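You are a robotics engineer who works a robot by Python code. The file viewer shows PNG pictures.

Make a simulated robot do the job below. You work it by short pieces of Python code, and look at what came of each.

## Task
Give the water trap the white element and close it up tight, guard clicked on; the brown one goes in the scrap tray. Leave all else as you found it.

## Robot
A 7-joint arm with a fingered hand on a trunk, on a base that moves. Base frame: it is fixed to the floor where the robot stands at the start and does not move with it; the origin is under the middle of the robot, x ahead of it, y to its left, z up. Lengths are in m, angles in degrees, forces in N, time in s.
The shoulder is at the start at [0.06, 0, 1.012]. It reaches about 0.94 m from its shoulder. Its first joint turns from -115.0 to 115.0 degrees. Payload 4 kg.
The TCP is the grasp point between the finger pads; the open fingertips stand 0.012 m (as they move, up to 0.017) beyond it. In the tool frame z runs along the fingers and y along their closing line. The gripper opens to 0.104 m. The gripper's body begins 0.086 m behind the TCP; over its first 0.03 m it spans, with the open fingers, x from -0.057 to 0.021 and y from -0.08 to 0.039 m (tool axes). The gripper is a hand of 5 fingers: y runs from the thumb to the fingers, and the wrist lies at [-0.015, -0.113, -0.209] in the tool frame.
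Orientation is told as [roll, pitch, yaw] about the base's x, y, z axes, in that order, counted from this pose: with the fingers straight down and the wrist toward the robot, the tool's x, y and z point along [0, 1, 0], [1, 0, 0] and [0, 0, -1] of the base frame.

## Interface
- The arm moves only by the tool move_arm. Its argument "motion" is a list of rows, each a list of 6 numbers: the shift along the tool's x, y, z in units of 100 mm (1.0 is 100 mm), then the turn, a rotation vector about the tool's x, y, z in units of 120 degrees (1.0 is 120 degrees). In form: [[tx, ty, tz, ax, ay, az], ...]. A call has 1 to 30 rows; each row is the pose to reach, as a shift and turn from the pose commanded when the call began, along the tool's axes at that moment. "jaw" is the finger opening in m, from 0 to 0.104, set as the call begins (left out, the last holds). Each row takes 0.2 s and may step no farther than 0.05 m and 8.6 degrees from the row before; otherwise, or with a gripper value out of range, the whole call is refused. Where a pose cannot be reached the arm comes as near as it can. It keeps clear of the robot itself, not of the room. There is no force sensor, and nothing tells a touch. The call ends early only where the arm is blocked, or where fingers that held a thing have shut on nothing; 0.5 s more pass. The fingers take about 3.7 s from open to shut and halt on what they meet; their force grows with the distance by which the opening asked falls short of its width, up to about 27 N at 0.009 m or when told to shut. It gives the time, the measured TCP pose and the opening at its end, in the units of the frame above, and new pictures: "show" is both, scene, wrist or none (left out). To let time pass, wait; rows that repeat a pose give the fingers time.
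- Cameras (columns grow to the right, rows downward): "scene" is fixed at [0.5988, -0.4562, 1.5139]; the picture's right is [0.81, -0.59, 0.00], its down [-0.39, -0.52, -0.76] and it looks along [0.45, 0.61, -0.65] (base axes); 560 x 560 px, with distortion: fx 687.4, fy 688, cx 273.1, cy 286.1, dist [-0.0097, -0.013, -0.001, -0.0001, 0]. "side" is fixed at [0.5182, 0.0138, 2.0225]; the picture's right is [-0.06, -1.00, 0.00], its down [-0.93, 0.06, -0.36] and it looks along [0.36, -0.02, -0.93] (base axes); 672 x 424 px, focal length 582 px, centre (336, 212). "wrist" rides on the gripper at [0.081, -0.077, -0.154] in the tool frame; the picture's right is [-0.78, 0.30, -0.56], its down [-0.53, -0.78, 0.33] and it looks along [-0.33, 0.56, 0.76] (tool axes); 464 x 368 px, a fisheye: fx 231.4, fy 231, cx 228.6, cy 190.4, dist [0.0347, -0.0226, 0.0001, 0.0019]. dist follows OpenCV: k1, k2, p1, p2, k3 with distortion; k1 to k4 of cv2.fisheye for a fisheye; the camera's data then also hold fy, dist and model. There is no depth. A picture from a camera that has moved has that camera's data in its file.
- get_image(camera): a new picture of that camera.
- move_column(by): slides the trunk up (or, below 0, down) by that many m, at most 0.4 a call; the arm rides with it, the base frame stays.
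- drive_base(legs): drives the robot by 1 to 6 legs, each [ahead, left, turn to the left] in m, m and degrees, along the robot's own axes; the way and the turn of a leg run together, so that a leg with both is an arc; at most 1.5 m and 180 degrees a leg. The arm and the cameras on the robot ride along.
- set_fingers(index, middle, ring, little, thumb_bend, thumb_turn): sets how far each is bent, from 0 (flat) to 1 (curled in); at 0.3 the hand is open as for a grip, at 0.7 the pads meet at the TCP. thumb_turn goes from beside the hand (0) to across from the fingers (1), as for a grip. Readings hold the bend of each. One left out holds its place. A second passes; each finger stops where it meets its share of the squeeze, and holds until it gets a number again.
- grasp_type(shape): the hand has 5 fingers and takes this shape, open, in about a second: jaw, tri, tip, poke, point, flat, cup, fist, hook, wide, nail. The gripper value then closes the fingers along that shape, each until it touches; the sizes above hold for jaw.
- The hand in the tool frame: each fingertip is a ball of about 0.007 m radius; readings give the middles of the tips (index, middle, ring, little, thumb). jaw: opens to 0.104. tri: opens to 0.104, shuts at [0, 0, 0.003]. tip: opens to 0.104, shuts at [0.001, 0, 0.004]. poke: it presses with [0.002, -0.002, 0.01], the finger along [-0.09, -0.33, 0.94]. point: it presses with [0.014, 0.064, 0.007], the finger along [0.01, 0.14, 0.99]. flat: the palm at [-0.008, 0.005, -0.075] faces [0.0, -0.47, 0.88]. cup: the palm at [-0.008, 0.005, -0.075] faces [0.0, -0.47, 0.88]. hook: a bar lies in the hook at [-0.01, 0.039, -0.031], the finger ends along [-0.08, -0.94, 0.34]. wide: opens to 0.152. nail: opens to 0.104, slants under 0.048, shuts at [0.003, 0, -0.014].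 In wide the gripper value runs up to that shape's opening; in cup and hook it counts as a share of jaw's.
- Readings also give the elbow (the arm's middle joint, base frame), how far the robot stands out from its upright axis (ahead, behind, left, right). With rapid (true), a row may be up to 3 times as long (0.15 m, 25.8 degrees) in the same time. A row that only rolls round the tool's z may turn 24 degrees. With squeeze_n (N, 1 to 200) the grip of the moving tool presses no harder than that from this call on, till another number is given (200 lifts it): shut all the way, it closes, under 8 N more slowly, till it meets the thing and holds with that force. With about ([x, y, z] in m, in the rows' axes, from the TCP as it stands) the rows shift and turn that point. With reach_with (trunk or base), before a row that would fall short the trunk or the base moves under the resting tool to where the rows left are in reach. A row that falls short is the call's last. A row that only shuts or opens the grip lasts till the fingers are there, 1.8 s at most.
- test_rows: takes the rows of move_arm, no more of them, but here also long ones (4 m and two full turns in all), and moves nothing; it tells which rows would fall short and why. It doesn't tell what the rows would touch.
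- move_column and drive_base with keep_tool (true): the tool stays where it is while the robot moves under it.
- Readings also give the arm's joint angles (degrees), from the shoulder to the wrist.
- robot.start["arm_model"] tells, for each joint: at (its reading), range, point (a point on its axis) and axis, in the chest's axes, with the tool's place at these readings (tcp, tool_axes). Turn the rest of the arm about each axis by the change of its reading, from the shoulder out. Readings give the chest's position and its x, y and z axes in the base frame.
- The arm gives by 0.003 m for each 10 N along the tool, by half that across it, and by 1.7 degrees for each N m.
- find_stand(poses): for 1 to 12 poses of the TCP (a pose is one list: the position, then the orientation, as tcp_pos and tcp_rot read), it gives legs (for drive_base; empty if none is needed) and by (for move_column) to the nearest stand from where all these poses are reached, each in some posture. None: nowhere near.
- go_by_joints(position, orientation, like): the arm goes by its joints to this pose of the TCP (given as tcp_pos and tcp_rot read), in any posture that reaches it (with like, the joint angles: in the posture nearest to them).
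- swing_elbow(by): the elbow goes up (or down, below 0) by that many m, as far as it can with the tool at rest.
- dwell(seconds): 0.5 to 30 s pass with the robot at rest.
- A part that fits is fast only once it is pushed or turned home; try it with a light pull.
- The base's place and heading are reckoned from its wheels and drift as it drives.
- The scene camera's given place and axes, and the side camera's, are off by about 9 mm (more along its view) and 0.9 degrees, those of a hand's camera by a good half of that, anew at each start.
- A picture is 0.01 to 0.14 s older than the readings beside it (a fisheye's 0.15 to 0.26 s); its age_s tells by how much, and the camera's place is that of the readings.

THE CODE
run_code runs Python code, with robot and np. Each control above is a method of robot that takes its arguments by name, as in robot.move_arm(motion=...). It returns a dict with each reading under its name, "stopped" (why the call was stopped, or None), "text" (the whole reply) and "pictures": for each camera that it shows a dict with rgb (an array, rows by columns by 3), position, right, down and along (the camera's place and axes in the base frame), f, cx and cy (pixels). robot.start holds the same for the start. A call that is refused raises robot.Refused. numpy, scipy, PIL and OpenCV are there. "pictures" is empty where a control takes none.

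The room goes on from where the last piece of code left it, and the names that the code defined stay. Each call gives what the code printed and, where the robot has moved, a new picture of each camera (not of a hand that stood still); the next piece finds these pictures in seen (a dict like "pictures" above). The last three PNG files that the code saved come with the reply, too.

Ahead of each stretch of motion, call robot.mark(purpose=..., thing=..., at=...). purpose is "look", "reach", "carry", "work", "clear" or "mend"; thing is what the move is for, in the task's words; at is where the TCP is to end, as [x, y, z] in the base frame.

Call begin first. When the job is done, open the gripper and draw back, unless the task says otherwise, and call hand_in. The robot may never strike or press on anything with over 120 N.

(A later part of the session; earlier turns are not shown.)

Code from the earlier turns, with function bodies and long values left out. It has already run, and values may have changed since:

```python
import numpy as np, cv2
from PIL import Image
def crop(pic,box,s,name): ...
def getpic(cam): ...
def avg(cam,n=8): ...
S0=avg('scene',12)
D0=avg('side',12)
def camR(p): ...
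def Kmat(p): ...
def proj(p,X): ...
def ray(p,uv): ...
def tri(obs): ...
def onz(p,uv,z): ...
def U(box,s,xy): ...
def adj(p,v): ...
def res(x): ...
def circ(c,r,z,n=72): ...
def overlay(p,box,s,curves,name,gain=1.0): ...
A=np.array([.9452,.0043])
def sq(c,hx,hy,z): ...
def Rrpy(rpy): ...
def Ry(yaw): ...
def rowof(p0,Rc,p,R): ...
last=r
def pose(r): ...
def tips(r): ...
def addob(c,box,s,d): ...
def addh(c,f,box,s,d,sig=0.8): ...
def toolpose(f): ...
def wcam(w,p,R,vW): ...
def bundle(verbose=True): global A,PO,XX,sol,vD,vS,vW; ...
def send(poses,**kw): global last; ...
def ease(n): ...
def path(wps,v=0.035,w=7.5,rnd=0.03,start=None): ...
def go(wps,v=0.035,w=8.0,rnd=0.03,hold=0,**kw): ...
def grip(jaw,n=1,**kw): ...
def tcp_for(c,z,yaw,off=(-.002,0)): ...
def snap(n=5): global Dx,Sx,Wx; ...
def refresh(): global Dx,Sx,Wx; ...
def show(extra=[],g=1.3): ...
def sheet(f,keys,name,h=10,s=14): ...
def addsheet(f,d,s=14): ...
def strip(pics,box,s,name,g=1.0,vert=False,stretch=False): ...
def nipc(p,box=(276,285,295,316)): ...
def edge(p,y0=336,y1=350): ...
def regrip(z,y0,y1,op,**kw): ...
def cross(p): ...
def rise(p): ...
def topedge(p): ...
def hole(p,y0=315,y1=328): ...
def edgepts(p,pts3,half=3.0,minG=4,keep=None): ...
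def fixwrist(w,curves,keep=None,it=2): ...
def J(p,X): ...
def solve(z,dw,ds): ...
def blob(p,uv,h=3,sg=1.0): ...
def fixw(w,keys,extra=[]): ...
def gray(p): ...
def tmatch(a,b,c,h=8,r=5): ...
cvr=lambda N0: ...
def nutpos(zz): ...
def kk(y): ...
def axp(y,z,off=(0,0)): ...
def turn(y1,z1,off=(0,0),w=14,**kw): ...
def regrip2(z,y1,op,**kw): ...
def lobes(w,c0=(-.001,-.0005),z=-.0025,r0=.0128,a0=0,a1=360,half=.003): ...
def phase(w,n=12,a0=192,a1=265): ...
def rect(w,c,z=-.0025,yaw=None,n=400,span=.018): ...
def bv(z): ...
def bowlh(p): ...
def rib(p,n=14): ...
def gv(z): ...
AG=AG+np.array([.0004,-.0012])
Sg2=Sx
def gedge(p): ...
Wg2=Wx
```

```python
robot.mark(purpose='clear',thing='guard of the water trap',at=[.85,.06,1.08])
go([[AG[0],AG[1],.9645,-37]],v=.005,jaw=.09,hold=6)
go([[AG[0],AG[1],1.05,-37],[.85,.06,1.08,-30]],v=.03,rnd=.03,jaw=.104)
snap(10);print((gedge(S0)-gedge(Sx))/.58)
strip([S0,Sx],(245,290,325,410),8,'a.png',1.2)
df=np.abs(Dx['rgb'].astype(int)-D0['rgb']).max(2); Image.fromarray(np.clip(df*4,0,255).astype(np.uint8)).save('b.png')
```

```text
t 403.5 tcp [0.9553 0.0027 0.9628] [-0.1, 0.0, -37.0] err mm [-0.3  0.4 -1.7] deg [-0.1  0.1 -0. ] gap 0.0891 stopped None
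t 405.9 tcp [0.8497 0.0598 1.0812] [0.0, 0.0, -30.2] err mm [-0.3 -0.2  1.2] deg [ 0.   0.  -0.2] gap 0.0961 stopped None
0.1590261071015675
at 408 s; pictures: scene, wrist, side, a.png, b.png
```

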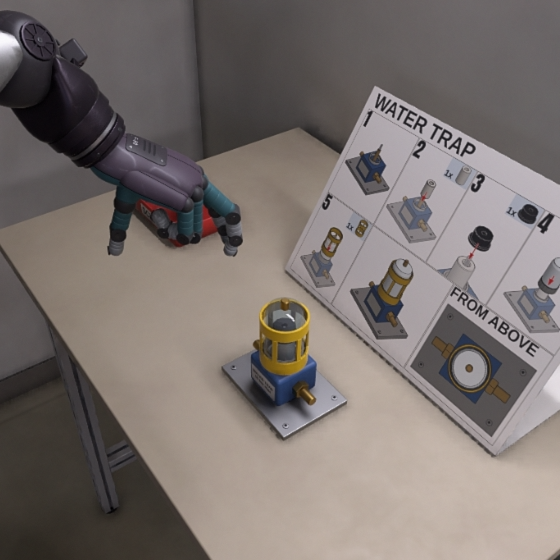

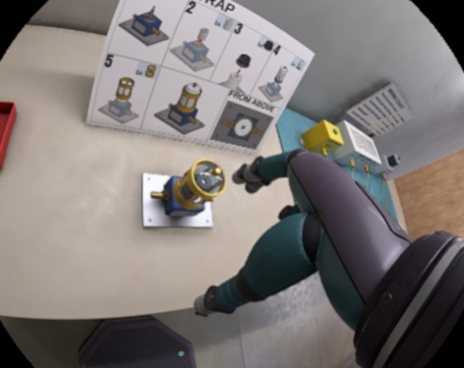

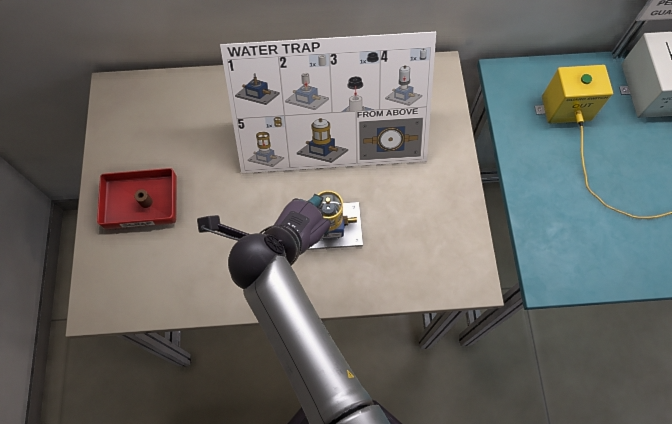

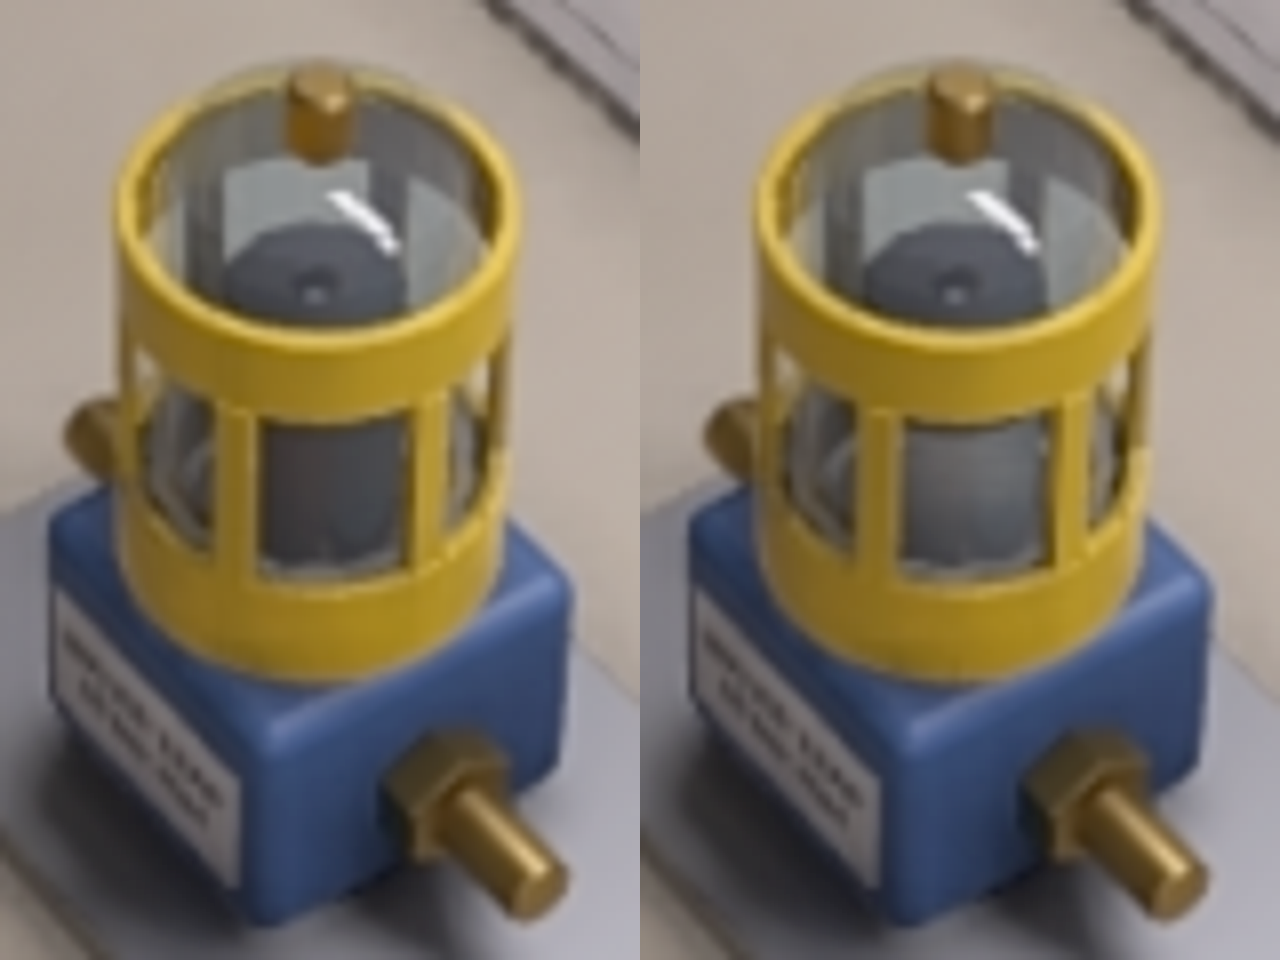

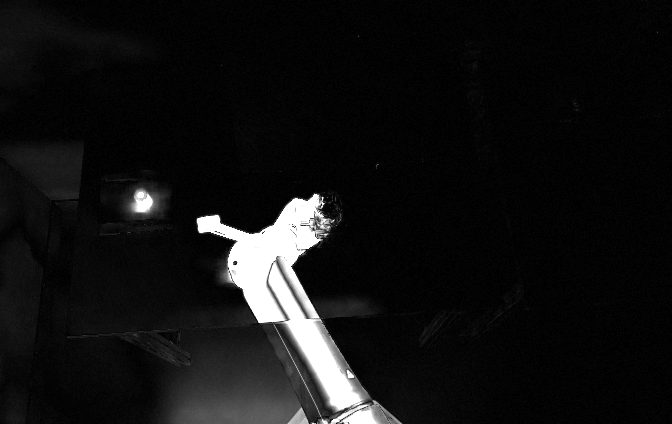

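Request:
hand_in()

```text
Handed in.
```

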